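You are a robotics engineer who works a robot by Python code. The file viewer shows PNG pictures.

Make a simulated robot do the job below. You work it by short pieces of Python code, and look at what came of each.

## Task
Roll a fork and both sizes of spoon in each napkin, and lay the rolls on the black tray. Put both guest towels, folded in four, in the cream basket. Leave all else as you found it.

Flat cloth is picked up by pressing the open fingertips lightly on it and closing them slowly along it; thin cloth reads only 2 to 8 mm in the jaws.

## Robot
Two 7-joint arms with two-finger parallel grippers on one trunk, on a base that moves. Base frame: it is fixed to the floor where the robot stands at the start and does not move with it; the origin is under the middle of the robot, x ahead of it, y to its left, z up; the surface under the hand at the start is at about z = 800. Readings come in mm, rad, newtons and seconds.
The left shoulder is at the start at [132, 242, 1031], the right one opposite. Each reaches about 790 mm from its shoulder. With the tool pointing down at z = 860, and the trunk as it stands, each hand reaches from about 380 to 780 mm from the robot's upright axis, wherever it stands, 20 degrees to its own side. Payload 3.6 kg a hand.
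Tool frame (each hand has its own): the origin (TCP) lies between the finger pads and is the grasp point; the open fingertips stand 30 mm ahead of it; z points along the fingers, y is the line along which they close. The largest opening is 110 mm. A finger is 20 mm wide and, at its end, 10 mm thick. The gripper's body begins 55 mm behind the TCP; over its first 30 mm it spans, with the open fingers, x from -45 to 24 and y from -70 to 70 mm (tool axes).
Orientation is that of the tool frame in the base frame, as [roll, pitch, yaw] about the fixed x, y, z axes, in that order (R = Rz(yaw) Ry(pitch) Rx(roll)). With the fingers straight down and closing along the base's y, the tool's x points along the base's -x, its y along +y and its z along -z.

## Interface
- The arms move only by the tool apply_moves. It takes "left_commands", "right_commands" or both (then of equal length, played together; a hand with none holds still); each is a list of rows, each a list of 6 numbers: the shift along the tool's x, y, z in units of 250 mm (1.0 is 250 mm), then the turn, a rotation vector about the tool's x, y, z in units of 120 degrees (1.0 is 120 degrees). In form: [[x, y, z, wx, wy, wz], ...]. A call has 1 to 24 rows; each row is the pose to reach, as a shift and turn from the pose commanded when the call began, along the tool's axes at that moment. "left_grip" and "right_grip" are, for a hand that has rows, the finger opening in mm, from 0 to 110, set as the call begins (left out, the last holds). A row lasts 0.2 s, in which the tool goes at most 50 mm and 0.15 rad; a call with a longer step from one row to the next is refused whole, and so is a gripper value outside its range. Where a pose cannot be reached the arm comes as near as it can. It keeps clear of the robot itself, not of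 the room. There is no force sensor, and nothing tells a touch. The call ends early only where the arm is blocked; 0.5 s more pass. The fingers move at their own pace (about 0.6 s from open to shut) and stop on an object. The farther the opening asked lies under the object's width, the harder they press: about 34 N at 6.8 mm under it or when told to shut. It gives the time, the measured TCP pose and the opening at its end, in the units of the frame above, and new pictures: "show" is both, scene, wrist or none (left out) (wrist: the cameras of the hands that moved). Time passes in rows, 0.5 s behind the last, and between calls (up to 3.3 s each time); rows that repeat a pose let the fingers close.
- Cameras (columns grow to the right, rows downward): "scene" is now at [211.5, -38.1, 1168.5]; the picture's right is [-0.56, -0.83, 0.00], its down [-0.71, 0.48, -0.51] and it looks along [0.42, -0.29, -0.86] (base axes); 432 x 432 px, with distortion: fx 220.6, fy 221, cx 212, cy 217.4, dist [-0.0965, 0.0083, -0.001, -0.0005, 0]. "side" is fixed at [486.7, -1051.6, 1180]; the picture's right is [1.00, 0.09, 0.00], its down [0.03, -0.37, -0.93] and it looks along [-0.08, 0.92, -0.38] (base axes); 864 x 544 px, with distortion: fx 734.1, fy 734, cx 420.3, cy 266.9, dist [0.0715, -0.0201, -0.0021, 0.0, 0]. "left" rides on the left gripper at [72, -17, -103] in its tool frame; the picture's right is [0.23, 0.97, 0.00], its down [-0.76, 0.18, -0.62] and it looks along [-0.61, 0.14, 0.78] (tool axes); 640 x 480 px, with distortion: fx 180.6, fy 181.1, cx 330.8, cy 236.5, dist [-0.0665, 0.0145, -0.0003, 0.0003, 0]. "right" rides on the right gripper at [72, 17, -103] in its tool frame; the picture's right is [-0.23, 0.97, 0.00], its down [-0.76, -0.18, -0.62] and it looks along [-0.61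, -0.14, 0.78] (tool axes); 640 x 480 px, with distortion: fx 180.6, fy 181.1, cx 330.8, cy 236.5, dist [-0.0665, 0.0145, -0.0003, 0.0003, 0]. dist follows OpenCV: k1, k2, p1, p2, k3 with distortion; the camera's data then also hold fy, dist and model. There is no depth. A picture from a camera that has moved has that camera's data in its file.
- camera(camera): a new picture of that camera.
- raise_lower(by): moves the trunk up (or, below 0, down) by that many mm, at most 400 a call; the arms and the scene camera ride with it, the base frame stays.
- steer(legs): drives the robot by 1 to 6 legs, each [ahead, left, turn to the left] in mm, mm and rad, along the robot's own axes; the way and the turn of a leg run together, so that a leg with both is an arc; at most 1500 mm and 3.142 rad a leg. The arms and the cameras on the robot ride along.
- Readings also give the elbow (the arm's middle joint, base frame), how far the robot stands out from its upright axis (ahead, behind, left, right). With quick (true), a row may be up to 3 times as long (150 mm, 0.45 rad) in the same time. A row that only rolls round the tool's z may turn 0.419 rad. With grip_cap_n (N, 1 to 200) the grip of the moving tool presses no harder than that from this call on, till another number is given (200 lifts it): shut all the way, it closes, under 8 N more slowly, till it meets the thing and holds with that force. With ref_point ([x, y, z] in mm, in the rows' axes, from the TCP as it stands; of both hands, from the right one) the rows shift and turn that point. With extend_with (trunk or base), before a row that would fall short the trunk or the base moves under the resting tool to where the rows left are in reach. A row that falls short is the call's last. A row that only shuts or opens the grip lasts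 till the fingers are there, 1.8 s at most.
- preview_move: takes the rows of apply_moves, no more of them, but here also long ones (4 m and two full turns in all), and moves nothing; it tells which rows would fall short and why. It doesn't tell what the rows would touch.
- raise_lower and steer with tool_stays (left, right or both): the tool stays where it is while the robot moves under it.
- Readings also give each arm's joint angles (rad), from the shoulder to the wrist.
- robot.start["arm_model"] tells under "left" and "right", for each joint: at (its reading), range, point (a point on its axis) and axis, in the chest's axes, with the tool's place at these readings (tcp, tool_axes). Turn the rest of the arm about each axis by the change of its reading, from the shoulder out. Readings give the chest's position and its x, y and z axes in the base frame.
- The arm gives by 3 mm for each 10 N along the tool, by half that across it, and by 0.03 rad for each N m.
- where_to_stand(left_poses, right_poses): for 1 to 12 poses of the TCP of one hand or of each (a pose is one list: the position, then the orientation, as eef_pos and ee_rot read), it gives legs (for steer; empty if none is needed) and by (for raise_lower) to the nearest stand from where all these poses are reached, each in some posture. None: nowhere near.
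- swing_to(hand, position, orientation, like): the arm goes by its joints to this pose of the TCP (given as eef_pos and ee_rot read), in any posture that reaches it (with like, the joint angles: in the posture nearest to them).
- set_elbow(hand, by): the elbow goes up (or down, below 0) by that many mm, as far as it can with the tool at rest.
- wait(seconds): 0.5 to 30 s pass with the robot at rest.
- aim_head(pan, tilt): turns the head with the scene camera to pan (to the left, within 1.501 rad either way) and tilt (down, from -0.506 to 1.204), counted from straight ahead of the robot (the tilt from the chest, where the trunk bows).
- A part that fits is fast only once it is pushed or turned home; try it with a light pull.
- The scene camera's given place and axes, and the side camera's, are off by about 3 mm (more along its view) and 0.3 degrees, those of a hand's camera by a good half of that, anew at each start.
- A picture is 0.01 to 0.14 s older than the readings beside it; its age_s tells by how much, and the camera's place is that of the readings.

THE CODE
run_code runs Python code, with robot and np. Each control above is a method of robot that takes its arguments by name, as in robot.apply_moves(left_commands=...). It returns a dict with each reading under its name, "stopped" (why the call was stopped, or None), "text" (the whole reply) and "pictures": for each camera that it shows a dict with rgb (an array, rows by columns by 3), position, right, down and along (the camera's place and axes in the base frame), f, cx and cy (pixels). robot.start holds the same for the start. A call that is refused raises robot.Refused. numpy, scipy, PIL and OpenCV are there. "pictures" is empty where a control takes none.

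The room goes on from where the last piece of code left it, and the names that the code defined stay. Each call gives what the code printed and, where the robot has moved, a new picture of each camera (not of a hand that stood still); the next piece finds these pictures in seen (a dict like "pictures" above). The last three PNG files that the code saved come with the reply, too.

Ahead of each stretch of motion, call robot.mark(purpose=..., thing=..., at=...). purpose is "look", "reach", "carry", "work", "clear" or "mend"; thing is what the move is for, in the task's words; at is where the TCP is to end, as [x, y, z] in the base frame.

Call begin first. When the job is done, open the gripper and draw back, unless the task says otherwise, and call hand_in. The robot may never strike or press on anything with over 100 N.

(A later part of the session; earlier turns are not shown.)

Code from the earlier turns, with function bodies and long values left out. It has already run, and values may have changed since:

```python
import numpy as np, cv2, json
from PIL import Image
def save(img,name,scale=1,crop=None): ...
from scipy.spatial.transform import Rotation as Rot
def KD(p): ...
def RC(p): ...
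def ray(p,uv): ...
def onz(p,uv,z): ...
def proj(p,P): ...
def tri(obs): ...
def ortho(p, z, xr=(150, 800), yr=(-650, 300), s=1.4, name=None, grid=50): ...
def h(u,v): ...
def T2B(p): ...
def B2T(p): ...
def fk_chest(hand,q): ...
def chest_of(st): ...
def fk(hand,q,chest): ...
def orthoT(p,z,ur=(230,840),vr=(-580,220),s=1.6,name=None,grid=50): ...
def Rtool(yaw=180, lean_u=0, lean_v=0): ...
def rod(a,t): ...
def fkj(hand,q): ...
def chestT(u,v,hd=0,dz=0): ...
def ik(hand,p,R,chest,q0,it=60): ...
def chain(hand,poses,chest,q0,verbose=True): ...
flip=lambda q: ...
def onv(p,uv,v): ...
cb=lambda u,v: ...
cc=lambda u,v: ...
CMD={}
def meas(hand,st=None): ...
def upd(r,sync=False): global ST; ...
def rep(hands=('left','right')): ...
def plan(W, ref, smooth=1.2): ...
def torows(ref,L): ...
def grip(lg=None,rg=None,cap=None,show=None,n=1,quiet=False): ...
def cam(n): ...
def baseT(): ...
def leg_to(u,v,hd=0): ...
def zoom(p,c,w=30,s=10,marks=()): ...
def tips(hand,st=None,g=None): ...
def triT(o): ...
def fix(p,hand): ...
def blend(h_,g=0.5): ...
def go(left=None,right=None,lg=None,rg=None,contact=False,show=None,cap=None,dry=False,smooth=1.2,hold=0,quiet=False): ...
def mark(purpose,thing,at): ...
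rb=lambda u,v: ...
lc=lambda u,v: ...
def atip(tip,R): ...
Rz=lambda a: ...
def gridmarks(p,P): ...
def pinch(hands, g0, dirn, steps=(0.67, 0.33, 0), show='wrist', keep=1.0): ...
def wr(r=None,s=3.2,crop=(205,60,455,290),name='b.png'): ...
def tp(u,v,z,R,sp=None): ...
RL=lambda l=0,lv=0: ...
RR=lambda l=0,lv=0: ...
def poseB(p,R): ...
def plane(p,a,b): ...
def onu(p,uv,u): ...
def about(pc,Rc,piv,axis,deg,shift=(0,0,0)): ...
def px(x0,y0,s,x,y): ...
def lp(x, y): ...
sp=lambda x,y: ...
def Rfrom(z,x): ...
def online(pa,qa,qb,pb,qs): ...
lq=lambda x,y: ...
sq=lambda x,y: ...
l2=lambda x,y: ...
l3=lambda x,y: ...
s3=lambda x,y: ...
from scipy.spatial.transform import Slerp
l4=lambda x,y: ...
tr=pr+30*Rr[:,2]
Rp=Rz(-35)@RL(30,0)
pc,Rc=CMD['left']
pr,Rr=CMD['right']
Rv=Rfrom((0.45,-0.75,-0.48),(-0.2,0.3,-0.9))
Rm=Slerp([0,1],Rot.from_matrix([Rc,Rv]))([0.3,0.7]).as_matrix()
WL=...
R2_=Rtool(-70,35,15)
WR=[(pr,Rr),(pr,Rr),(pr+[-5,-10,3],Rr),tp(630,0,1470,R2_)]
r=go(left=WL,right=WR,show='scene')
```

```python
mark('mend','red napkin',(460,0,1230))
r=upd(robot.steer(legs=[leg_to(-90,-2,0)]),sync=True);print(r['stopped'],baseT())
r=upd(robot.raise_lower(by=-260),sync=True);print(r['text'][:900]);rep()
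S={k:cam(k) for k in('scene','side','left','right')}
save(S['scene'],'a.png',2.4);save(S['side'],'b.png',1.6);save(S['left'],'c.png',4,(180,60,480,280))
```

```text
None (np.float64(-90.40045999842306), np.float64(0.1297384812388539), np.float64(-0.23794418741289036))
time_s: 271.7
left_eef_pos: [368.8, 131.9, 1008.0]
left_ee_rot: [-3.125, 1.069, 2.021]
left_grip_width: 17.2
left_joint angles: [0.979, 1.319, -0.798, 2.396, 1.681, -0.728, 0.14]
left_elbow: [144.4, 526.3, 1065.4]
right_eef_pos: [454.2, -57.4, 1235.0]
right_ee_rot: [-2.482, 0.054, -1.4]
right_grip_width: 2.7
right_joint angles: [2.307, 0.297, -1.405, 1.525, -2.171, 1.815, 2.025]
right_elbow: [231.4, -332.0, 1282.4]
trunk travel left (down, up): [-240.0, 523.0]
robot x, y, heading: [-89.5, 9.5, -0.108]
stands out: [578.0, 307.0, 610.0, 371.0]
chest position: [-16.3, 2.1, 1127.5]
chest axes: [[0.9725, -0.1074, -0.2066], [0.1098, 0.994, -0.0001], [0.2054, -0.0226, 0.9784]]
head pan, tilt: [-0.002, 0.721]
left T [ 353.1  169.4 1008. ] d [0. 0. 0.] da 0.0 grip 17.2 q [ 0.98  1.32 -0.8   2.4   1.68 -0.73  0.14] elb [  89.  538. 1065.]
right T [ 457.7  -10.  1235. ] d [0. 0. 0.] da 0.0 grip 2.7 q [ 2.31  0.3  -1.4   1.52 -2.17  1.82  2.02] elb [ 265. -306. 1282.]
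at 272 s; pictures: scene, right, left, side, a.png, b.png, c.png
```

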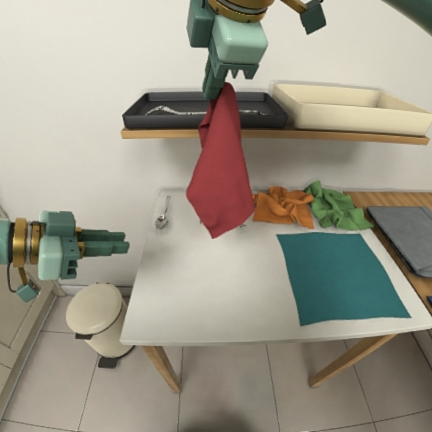

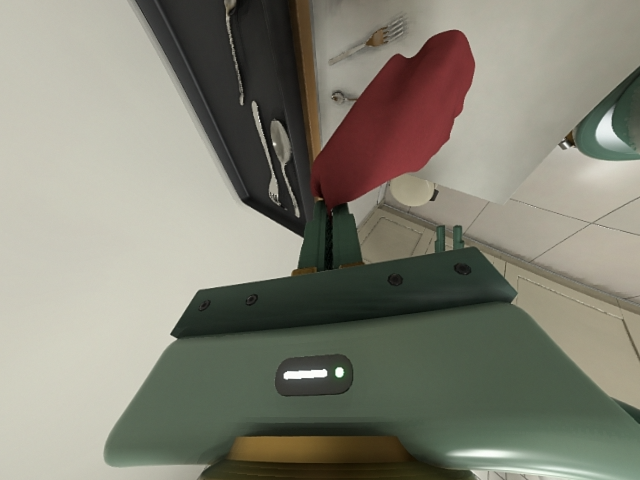

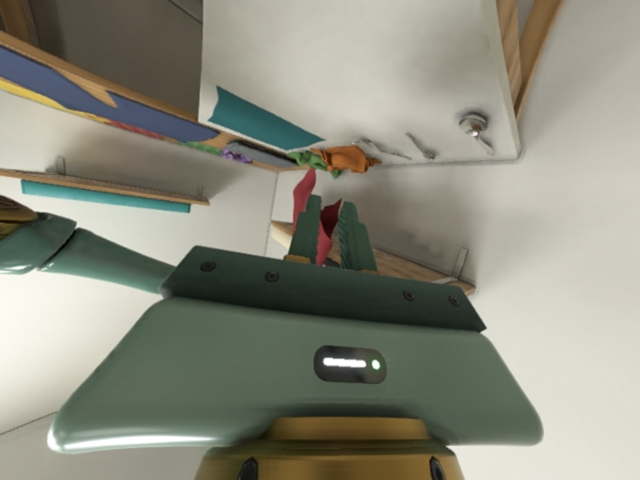

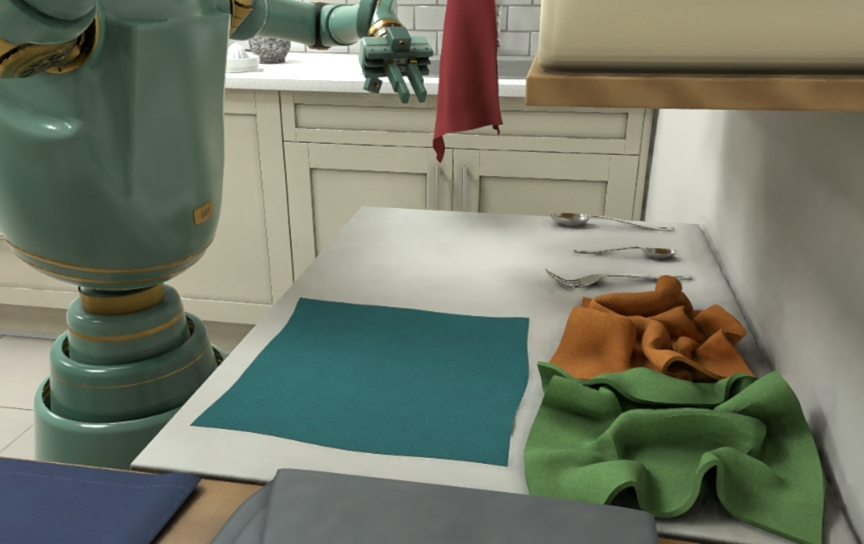

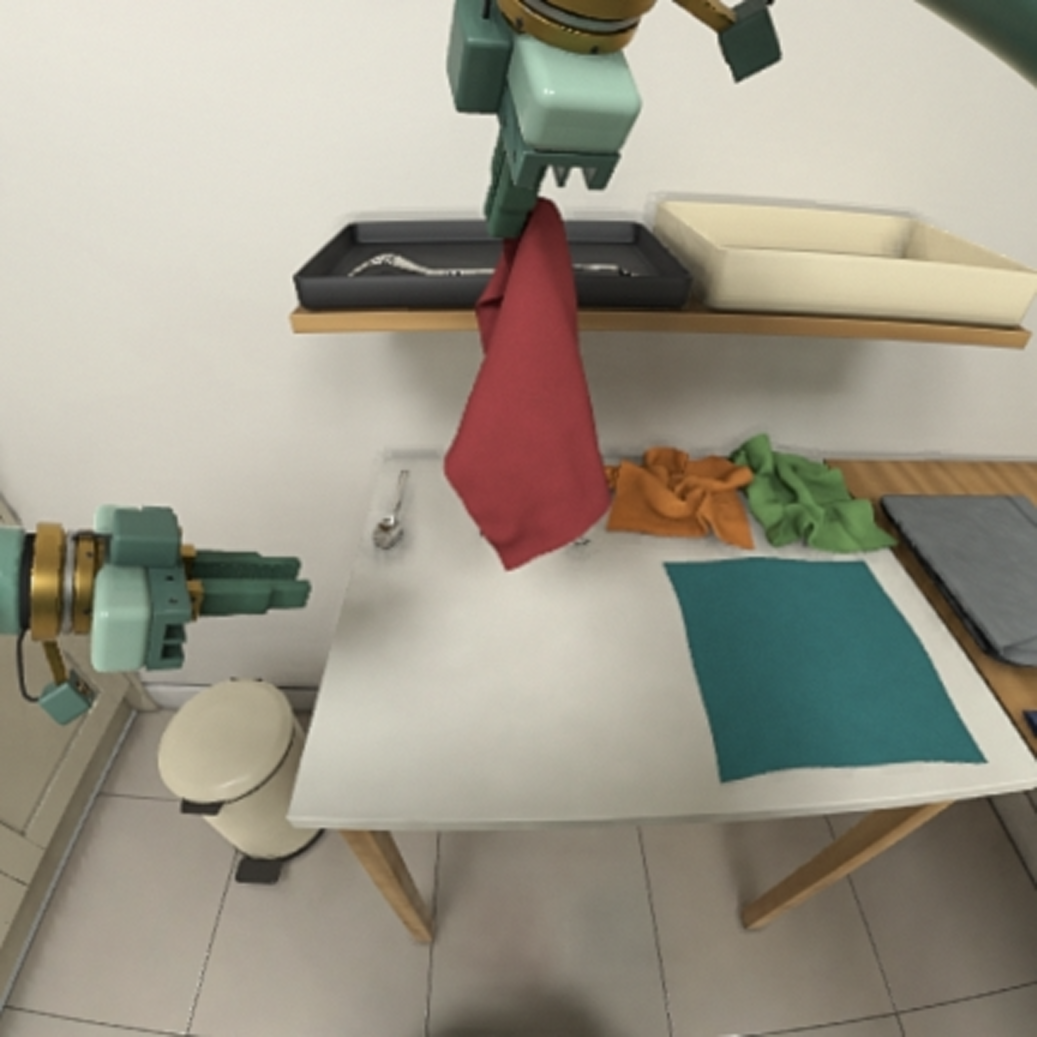

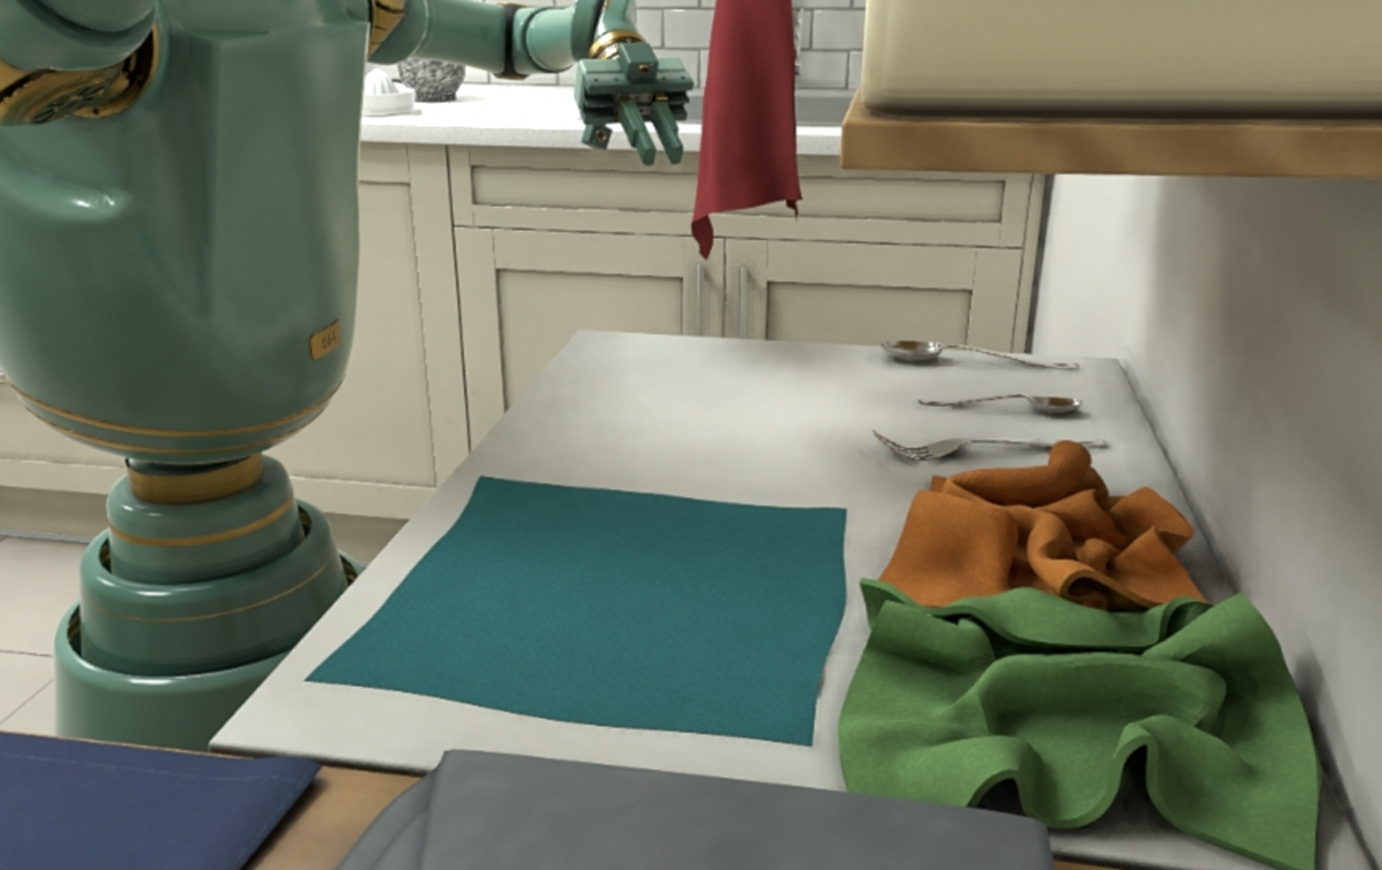

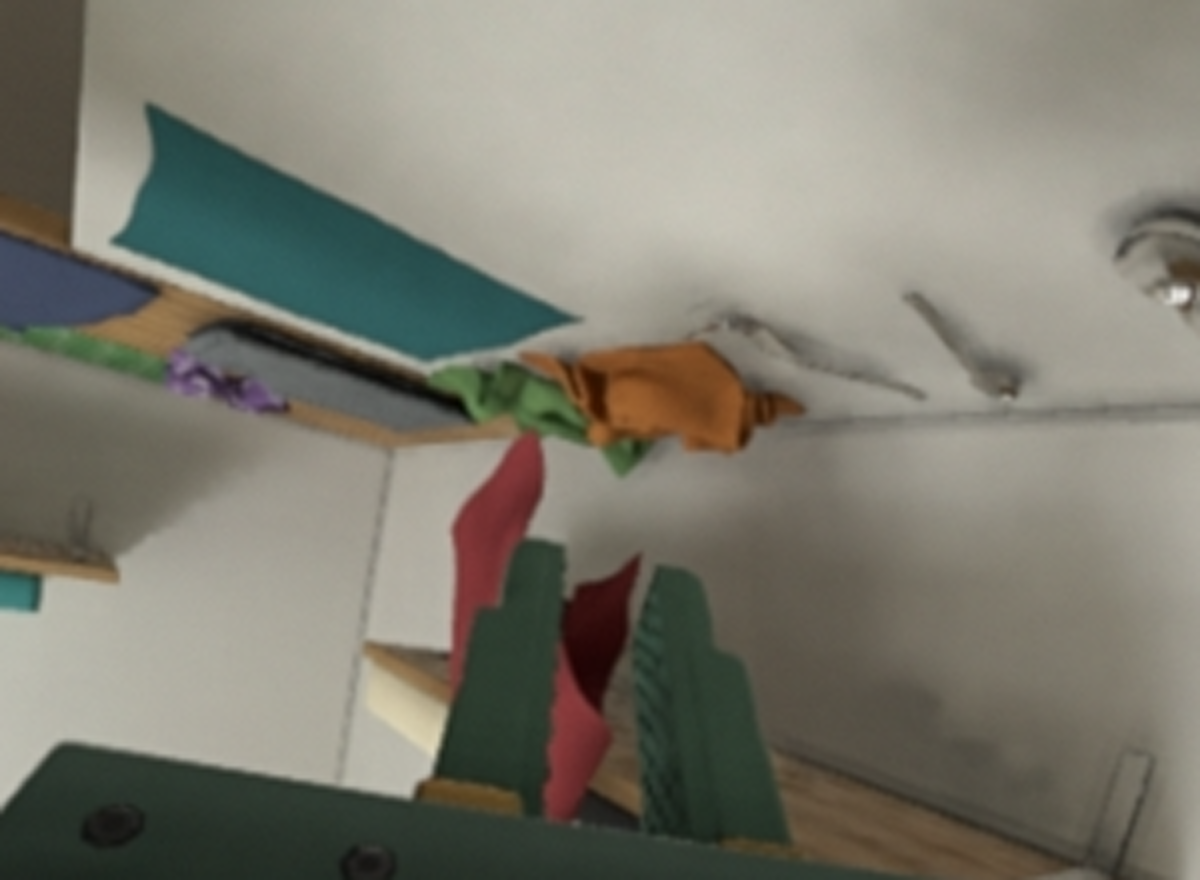

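```python
Lc=fix(S['left'],'left')
Image.fromarray(np.hstack([zoom(S['scene'],(214,222),30,10),zoom(S['side'],(450,145),30,10),zoom(S['left'],(306,182),30,10)])).save('a.png')
print(triT([(S['scene'],px(0,0,2.4,510,570)),(S['side'],px(0,0,1.6,706,258)),(Lc,px(180,60,4,530,432))]))
print(triT([(S['side'],px(0,0,1.6,797,217)),(Lc,px(180,60,4,640,553))]))
```

```text
(array([432.5,  -5.8, 934.7]), [2.5, 2.8, 2.7])
(array([511.1, -17.3, 972.4]), [0.5, 0.5])
at 272 s; pictures: a.png
```

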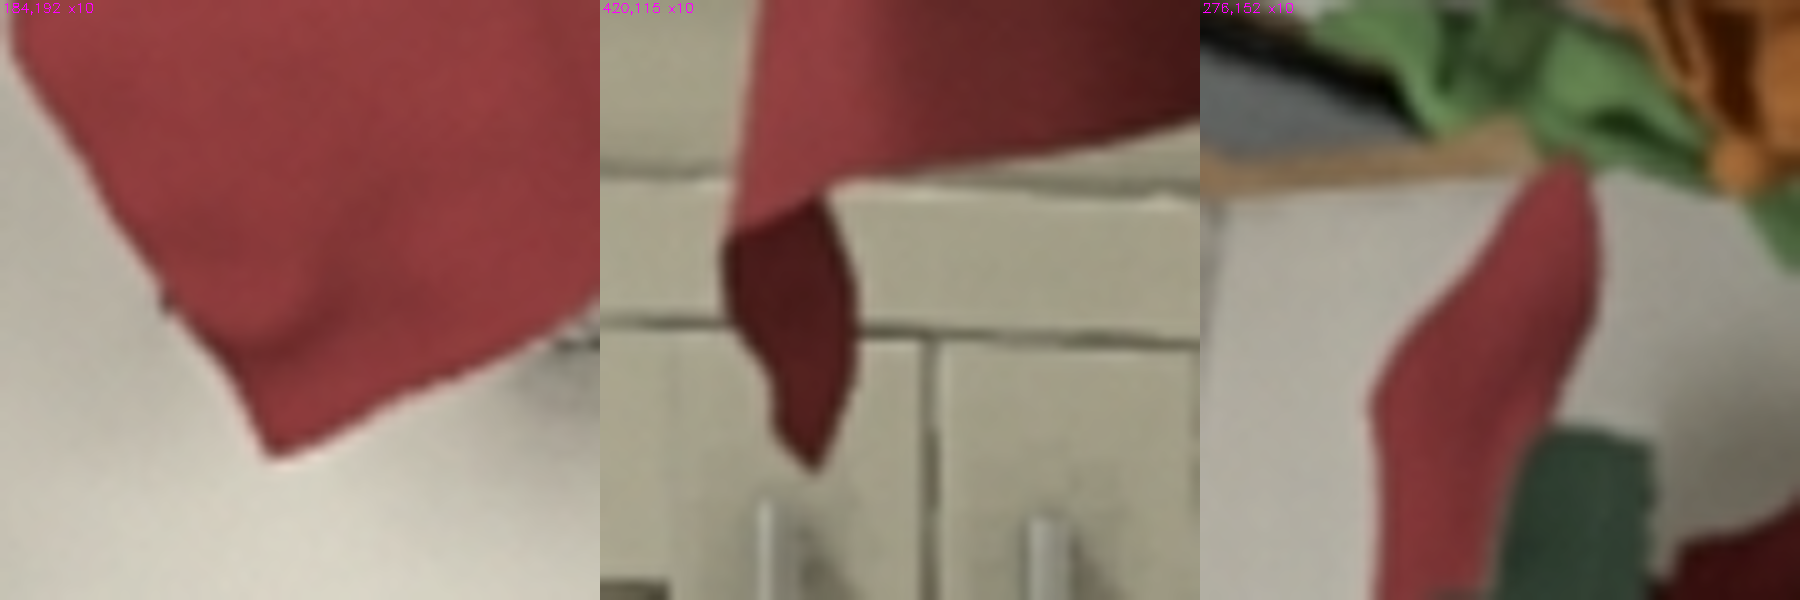

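```python
Rg=Rfrom((0.10,-0.9,-0.42),(0,0.4,-0.9));G=np.array([432,-22,935.])
W=[(atip(G-Rg[:,2]*75,Rg),Rg),(atip(G,Rg),Rg,25)]
go(left=W,dry=True)
mark('mend','red napkin',W[-1][0])
go(left=W,lg=40)
r=grip(lg=0,cap=25,n=2,show='both')
save(r['pictures']['left'],'a.png',4,(180,60,480,280));save(r['pictures']['scene'],'b.png',4,(80,40,330,290))
```

```text
8 rows; every row is in reach
left T [429.8   2.1 947.2] d [ 0.8 -3.  -0.4] da 0.2 grip 40.1 q [ 1.1   0.58 -0.97  1.79  1.92 -0.99 -0.43] elb [232. 393. 963.]
left T [430.    2.4 947.4] d [ 1.  -2.7 -0.2] da 0.1 grip 1.4 q [ 1.1   0.58 -0.97  1.78  1.93 -1.   -0.43] elb [232. 393. 963.]
at 277 s; pictures: scene, left, side, a.png, b.png
```

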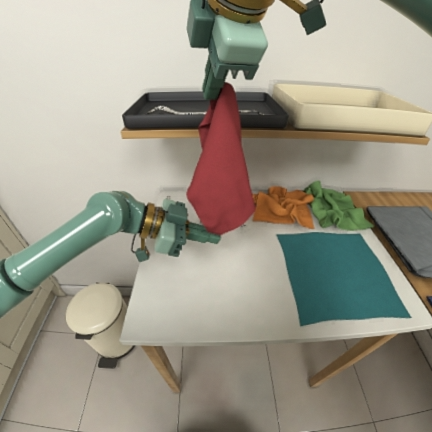

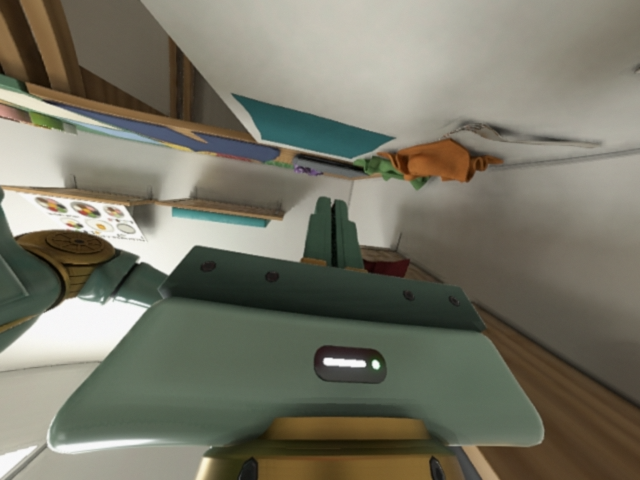

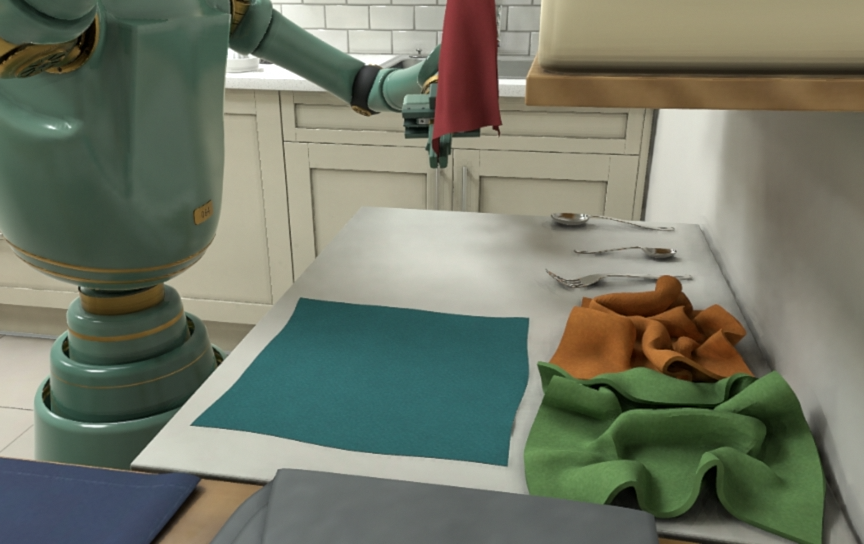

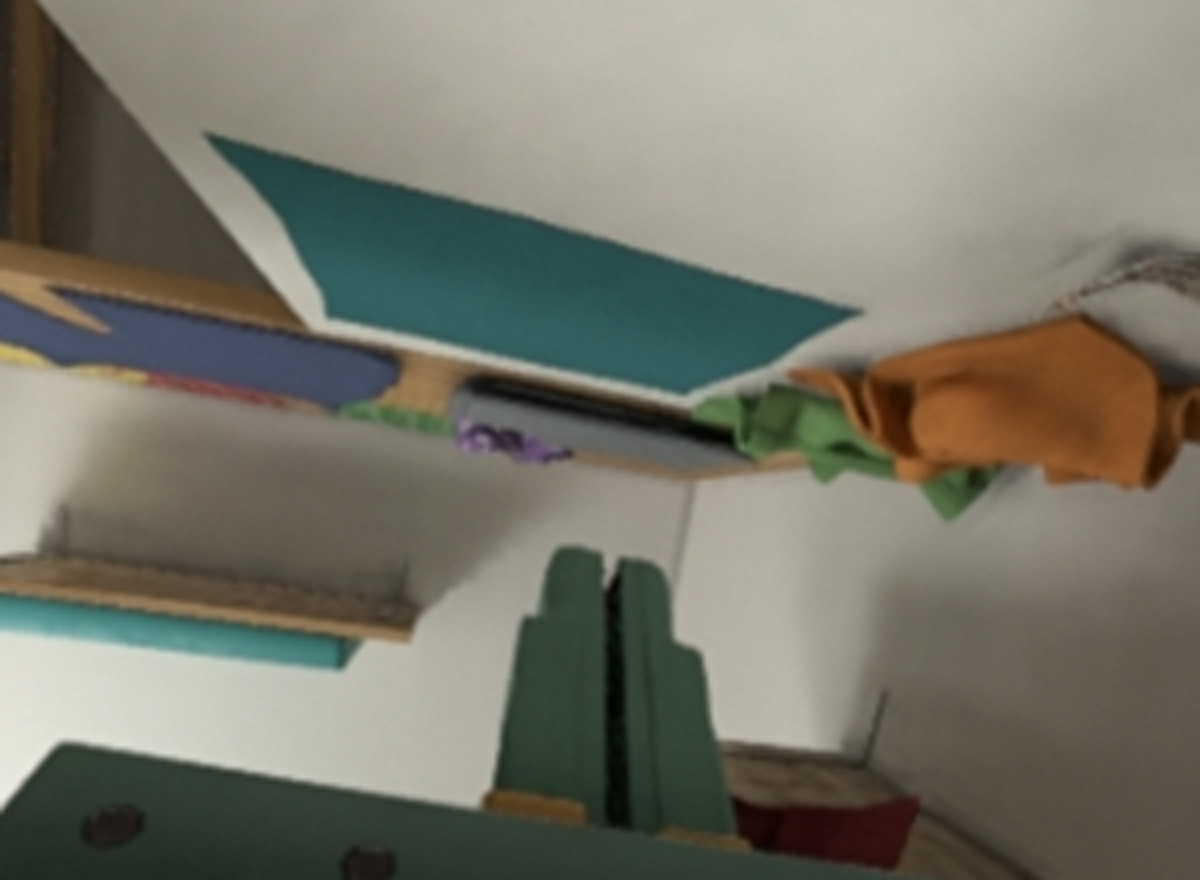

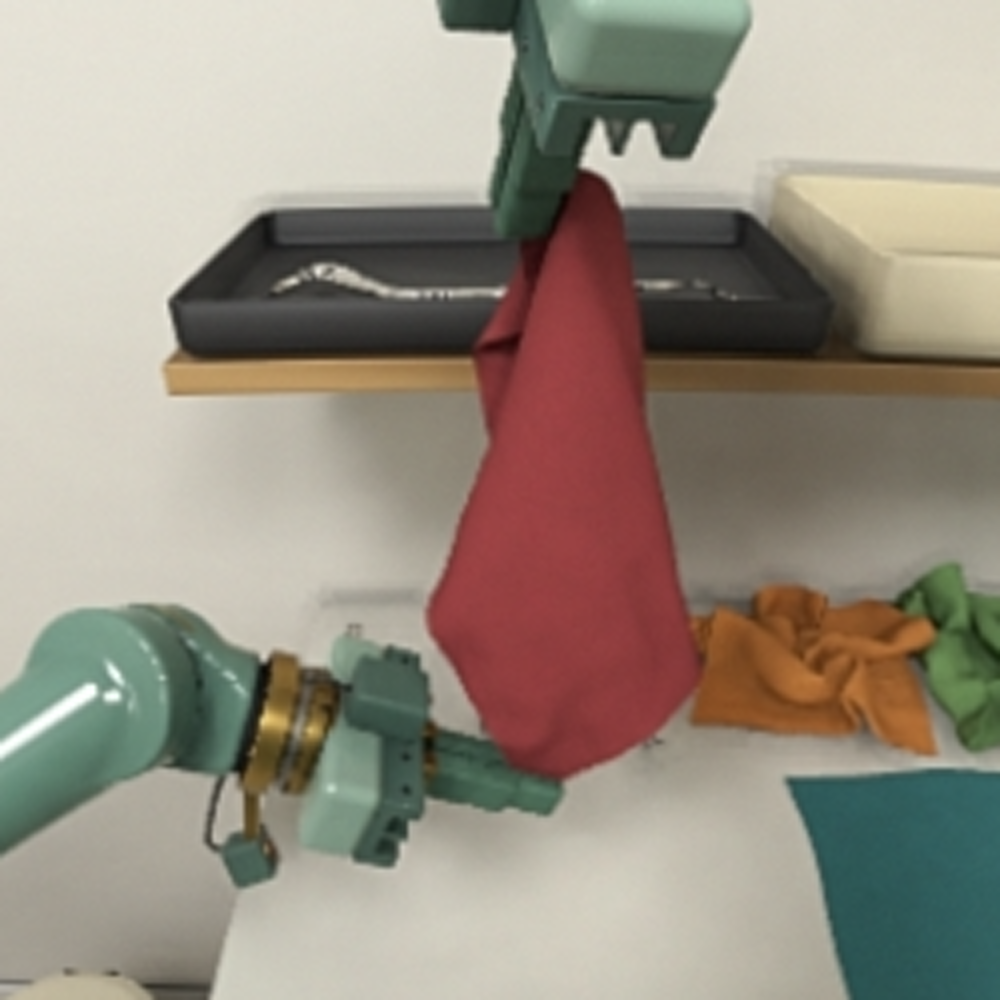

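```python
Rt=RL(25,-40)
Rr2=Rtool(-85,25,35)
WL=[tp(432,40,1030,RL(12,-55)),tp(436,60,1140,RL(20,-45)),tp(440,30,1215,Rt)]
WR=[tp(468,-70,1185,Rtool(-75,32,20)),tp(460,-120,1110,Rtool(-80,28,28)),tp(455,-125,1050,Rr2)]
go(left=WL,right=WR,dry=True)
mark('mend','red napkin',WL[-1][0])
go(left=WL,right=WR)
Rr3=Rfrom((0.12,0.88,-0.45),(0,-0.4,-0.9))
r=go(right=[tp(455,-128,1050,Rr2,3),tp(440,-175,1030,Rr3)],rg=40,show='both')
S={k:cam(k) for k in('scene','side','right')}
save(S['scene'],'a.png',4,(80,40,330,290));save(S['side'],'b.png',3,(300,0,600,330));save(S['right'],'c.png',4,(180,60,480,280))
```

```text
9 rows; every row is in reach
left T [ 424.6   45.2 1235.4] d [-2.7 -2.3 -0.4] da 0.1 grip 2.0 q [ 2.05  0.57 -1.09  1.76  2.15 -1.64  0.39] elb [ 266.  388. 1209.]
right T [ 442.  -142.8 1071.6] d [-0.3 -2.2 -0.7] da 0.2 grip 2.7 q [ 1.69  0.9  -1.15  2.01 -2.03  1.41  2.33] elb [ 212. -472. 1113.]
right T [ 436.6 -200.7 1043. ] d [ 0.2  0.8 -0.6] da 0.3 grip 40.0 q [ 1.29  1.04 -0.9   1.75 -1.29  1.3   1.79] elb [ 164. -503. 1058.]
at 282 s; pictures: scene, right, left, side, a.png, b.png, c.png
```

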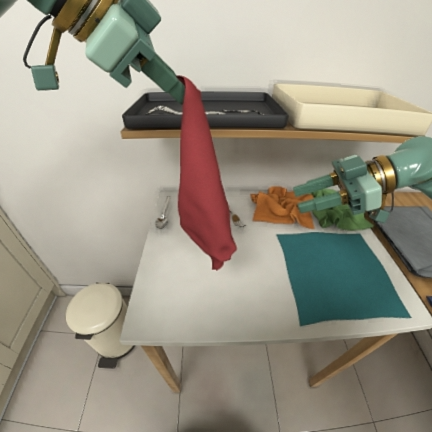

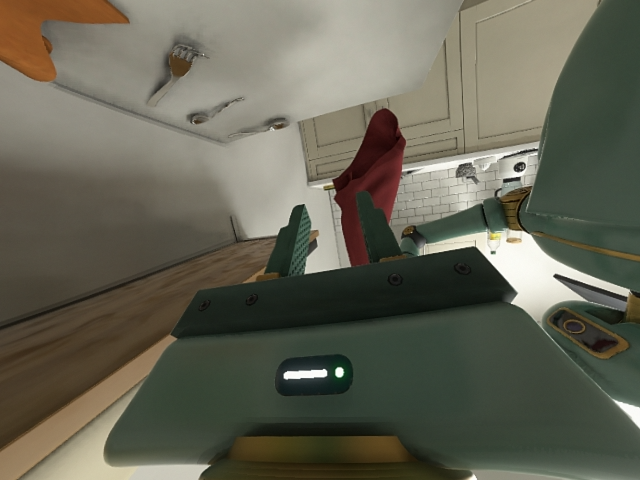

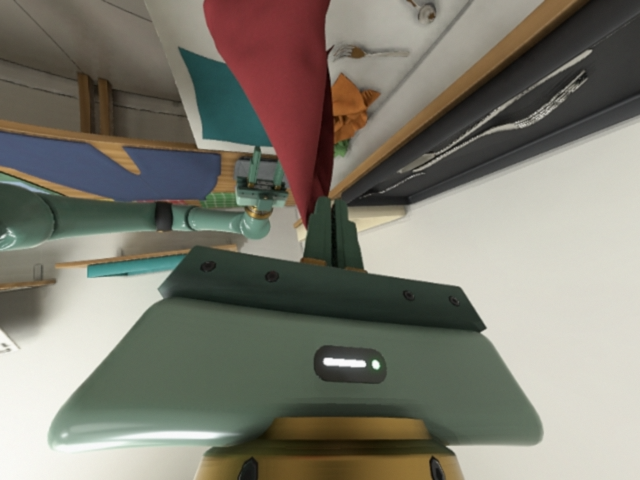

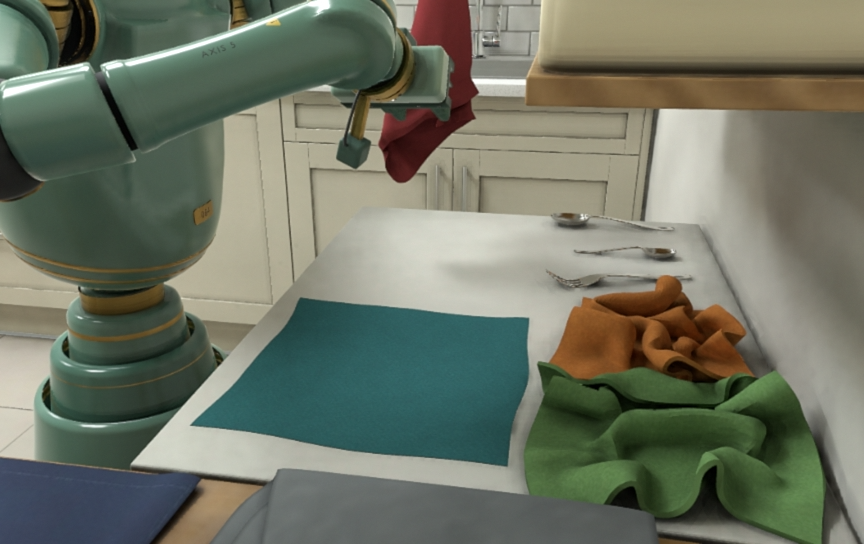

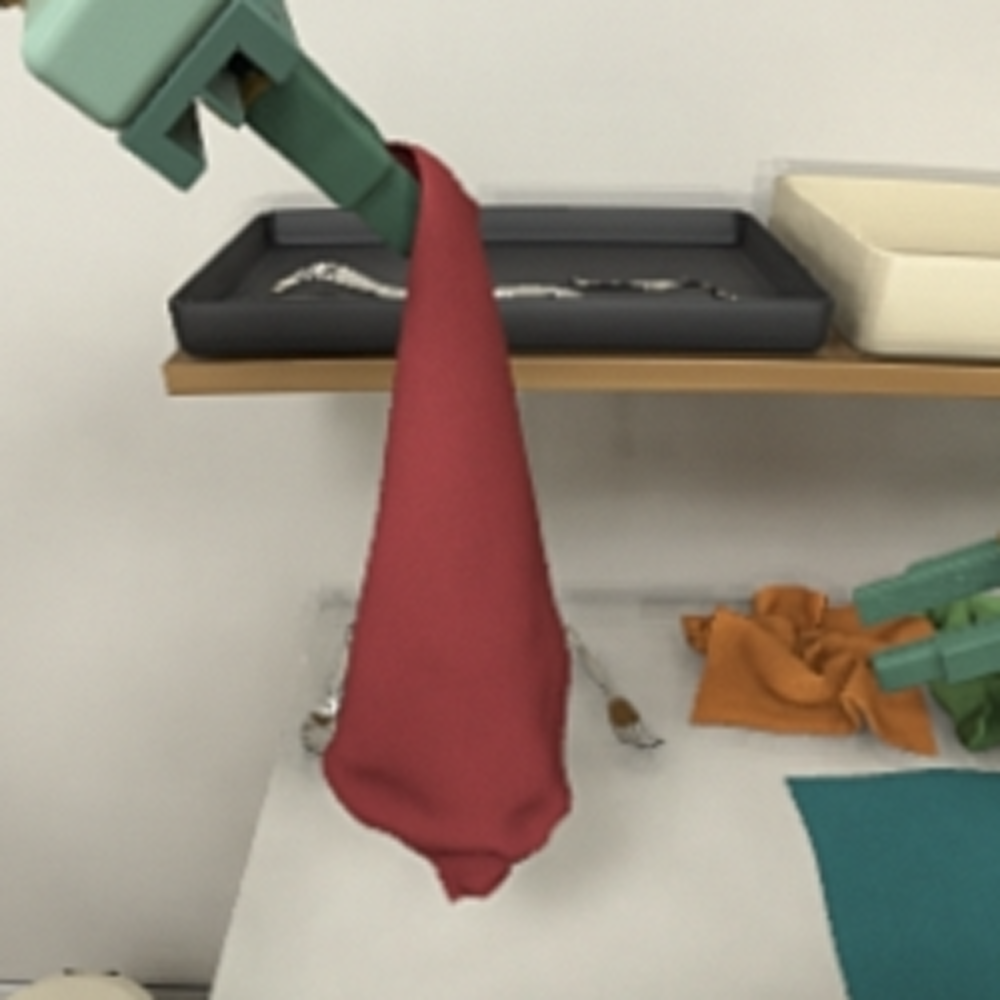

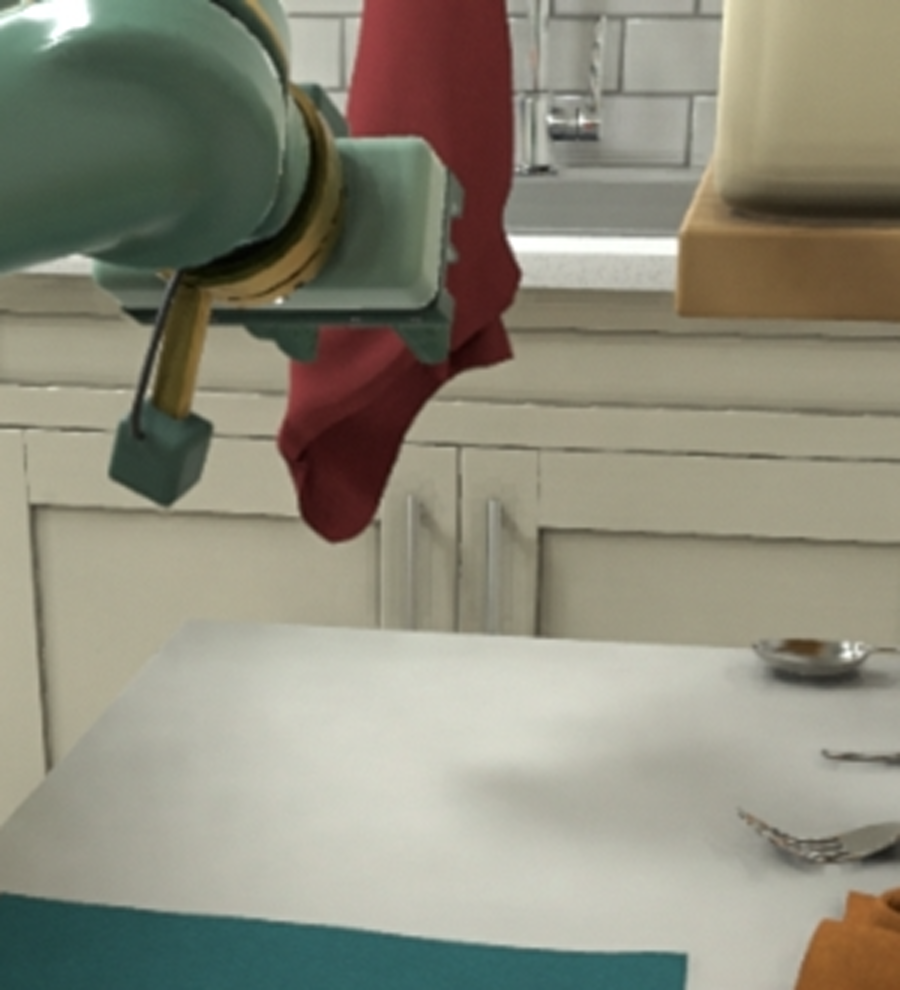

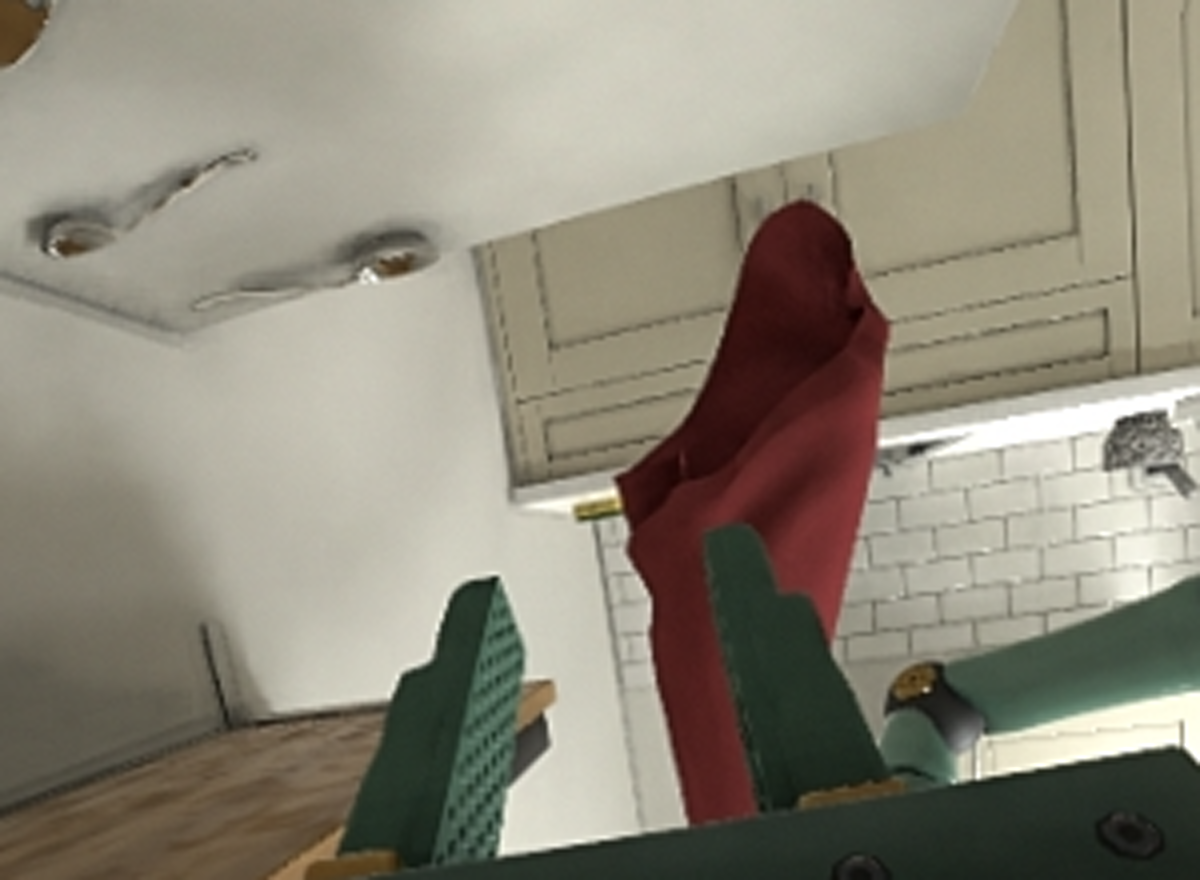

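```python
def avg(n,k=3,g=0.65):
    p=cam(n);a=np.mean([p['rgb'].astype(float)]+[cam(n)['rgb'].astype(float) for i in range(k-1)],0)
    p=dict(p);p['rgb']=(255*(a/255.)**g).astype(np.uint8);return fix(p,n) if n in('left','right') else p
A_={k:avg(k) for k in('scene','side','right','left')}
save(A_['right'],'a.png',10,(315,95,425,225));save(A_['side'],'b.png',10,(370,70,490,195));save(A_['left'],'c.png',5,(170,0,380,240))
```

```text
at 286 s; pictures: a.png, b.png, c.png
```

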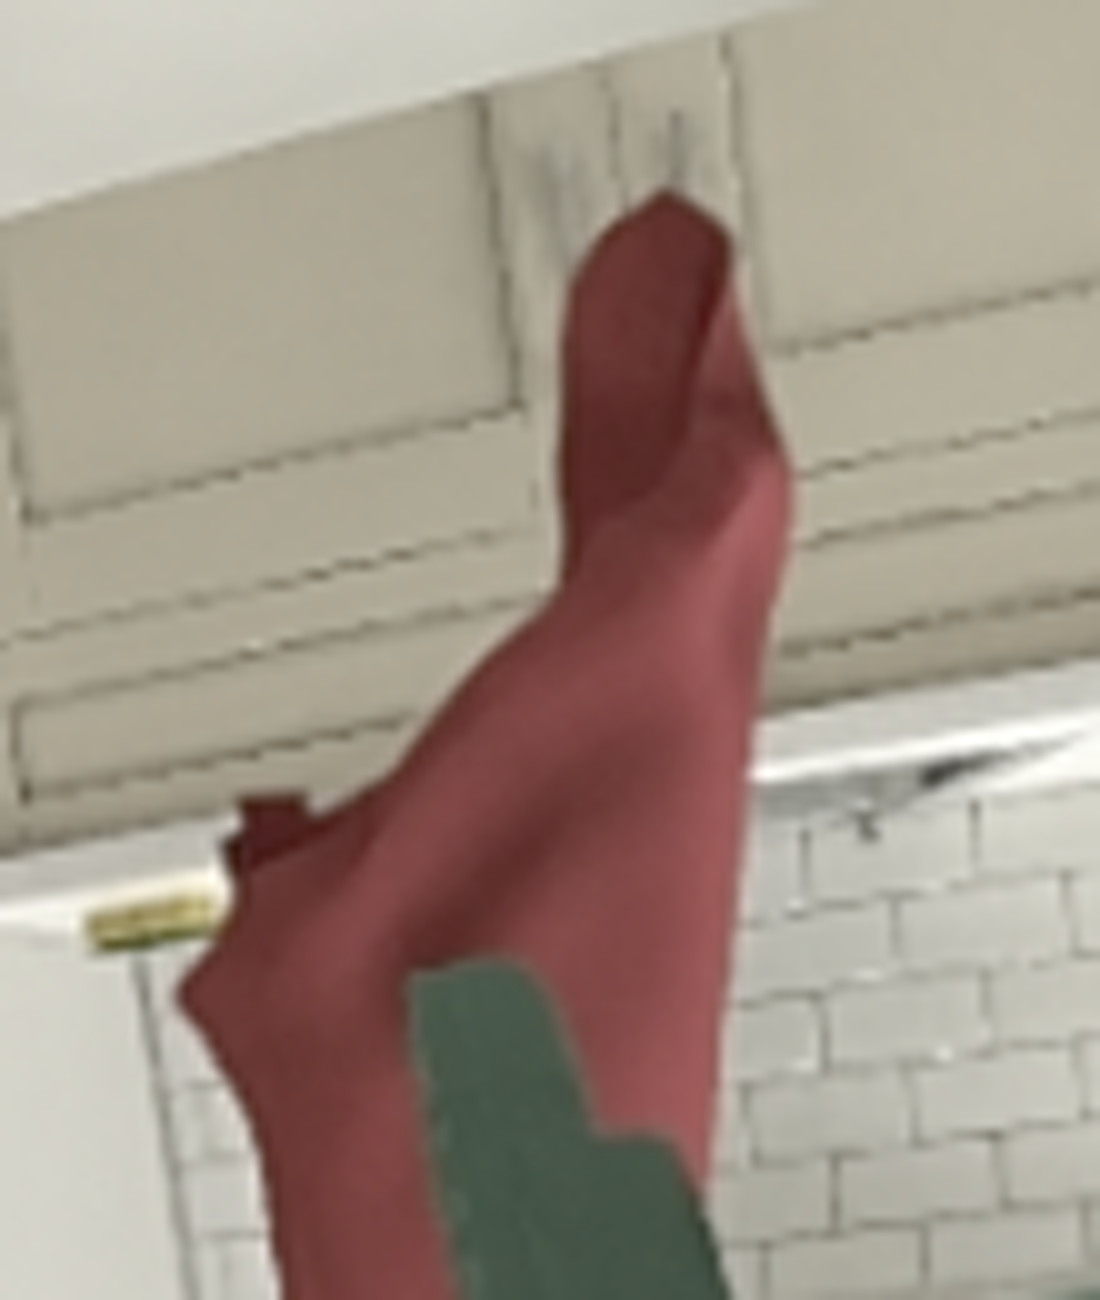

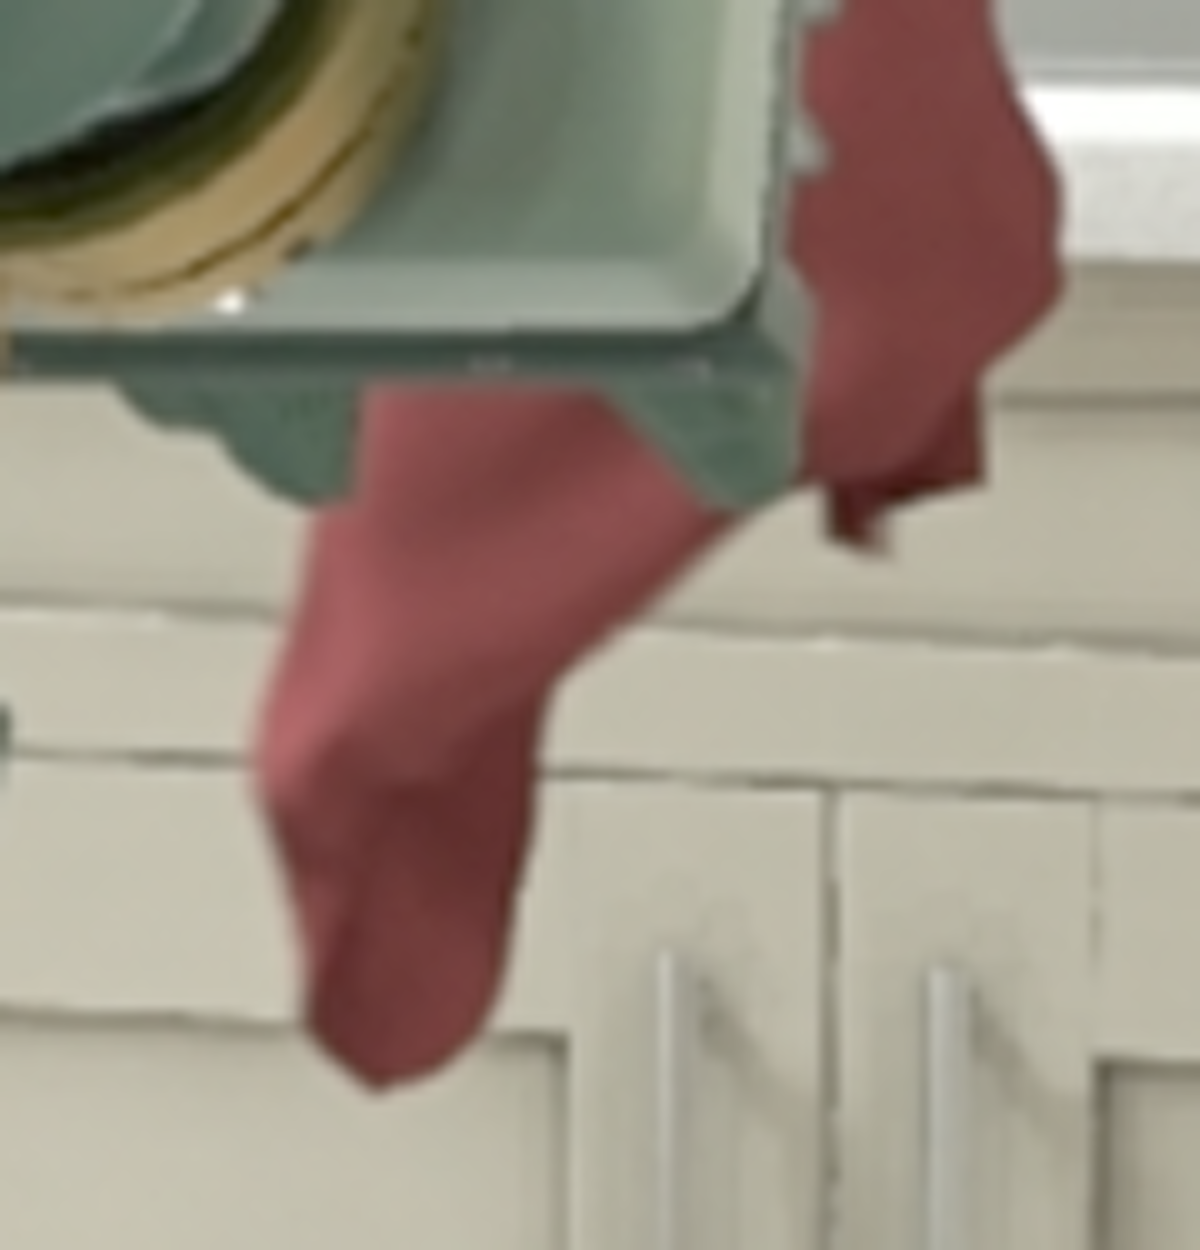

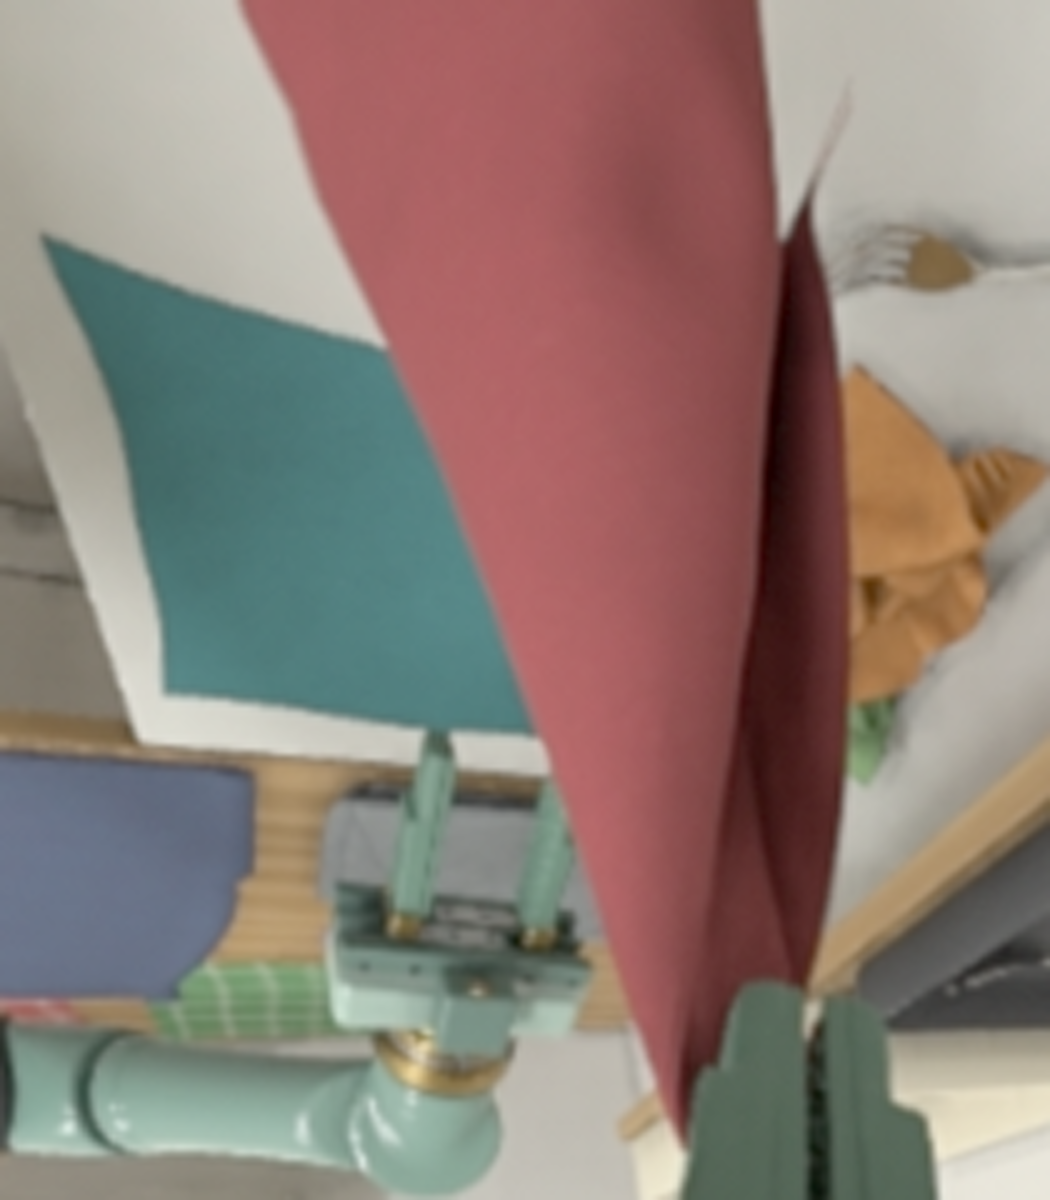

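```python
rq=lambda x,y:px(315,95,10,x,y);dq=lambda x,y:px(370,70,10,x,y);lq=lambda x,y:px(170,0,5,x,y)
print('bottom',triT([(A_['right'],rq(667,190)),(A_['side'],dq(378,1095))]))
for a in[(222,850),(243,797),(305,795),(178,995)]:
    print(a,[ (b,)+tuple(triT([(A_['right'],rq(*a)),(A_['side'],dq(*b))])) for b in[(985,485),(888,555),(828,540),(1062,300)]])
for b in[(985,485),(888,555),(828,540),(1062,300)]:print(b,triT([(A_['left'],lq(852,80)),(A_['side'],dq(*b))]))
for a in[(222,850),(243,797),(305,795),(178,995)]:print(a,triT([(A_['left'],lq(852,80)),(A_['right'],rq(*a))]))
```

```text
bottom (array([374.2,  40.4, 889.5]), [1.7, 1.7])
(222, 850) [((985, 485), array([466.2,  16.6, 988.9]), [0.9, 0.9]), ((888, 555), array([458.8, -31.7, 991.2]), [3.7, 3.7]), ((828, 540), array([454.5, -53.2, 995.3]), [1.8, 1.8]), ((1062, 300), array([472.3,  68.2, 994.6]), [10.3, 10.3])]
(243, 797) [((985, 485), array([463.8,  41.3, 980.7]), [2.7, 2.7]), ((888, 555), array([456.7,  -9.9, 983.9]), [0.7, 0.7]), ((828, 540), array([452.4, -34.4, 988.8]), [1.1, 1.1]), ((1062, 300), array([469.6,  89.2, 986.6]), [14.7, 14.7])]
(305, 795) [((985, 485), array([457.7,  86.1, 974.6]), [0.2, 0.2]), ((888, 555), array([451.2,  25.2, 979.1]), [2.9, 2.9]), ((828, 540), array([447.2,  -2.3, 984.4]), [0.9, 0.9]), ((1062, 300), array([463. , 148.1, 979.2]), [12.5, 12.5])]
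(178, 995) [((985, 485), array([ 470. ,  -42.9, 1007.8]), [9.3, 9.3]), ((888, 555), array([ 462.4,  -83.2, 1007.8]), [10.8, 10.8]), ((828, 540), array([ 458.1,  -98.3, 1010.3]), [8.4, 8.4]), ((1062, 300), array([ 476.9,   10.5, 1014.4]), [0.1, 0.1])]
(985, 485) (array([476.4,  36.1, 989.3]), [13.2, 13.2])
(888, 555) (array([471. ,  32.6, 982.8]), [21.1, 21.1])
(828, 540) (array([465.7,  33.6, 985.7]), [24.8, 24.8])
(1062, 300) (array([ 476.7,   45.9, 1010. ]), [4.1, 4.1])
(222, 850) (array([478.8,  40.6, 991.7]), [9.8, 9.8])
(243, 797) (array([477. ,  38.5, 984.8]), [14.4, 14.4])
(305, 795) (array([469.8,  40.9, 988.3]), [19.4, 19.4])
(178, 995) (array([ 482.3,   46.1, 1012.5]), [2.2, 2.2])
at 286 s; pictures: none, as the robot has not moved
```

```python
Rt2=Rz(-75)@RL(35,-5)
W=[tp(440,35,1218,Rz(-35)@RL(30,-22)),tp(440,30,1220,Rt2)]
go(left=W,dry=True)
r=go(left=W,hold=2)
A_={k:avg(k) for k in('scene','side','right','left')}
save(A_['right'],'a.png',7,(290,70,450,250));save(A_['side'],'b.png',6,(330,0,530,215));save(A_['scene'],'c.png',5,(130,50,300,290))
```

```text
12 rows; every row is in reach
left T [ 438.5   48.9 1243.9] d [ 0.9  1.7 -0.6] da 0.3 grip 2.0 q [ 1.97  0.35 -0.88  1.34  2.57 -2.19 -0.91] elb [ 298.  322. 1198.]
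at 291 s; pictures: scene, left, side, a.png, b.png, c.png
```

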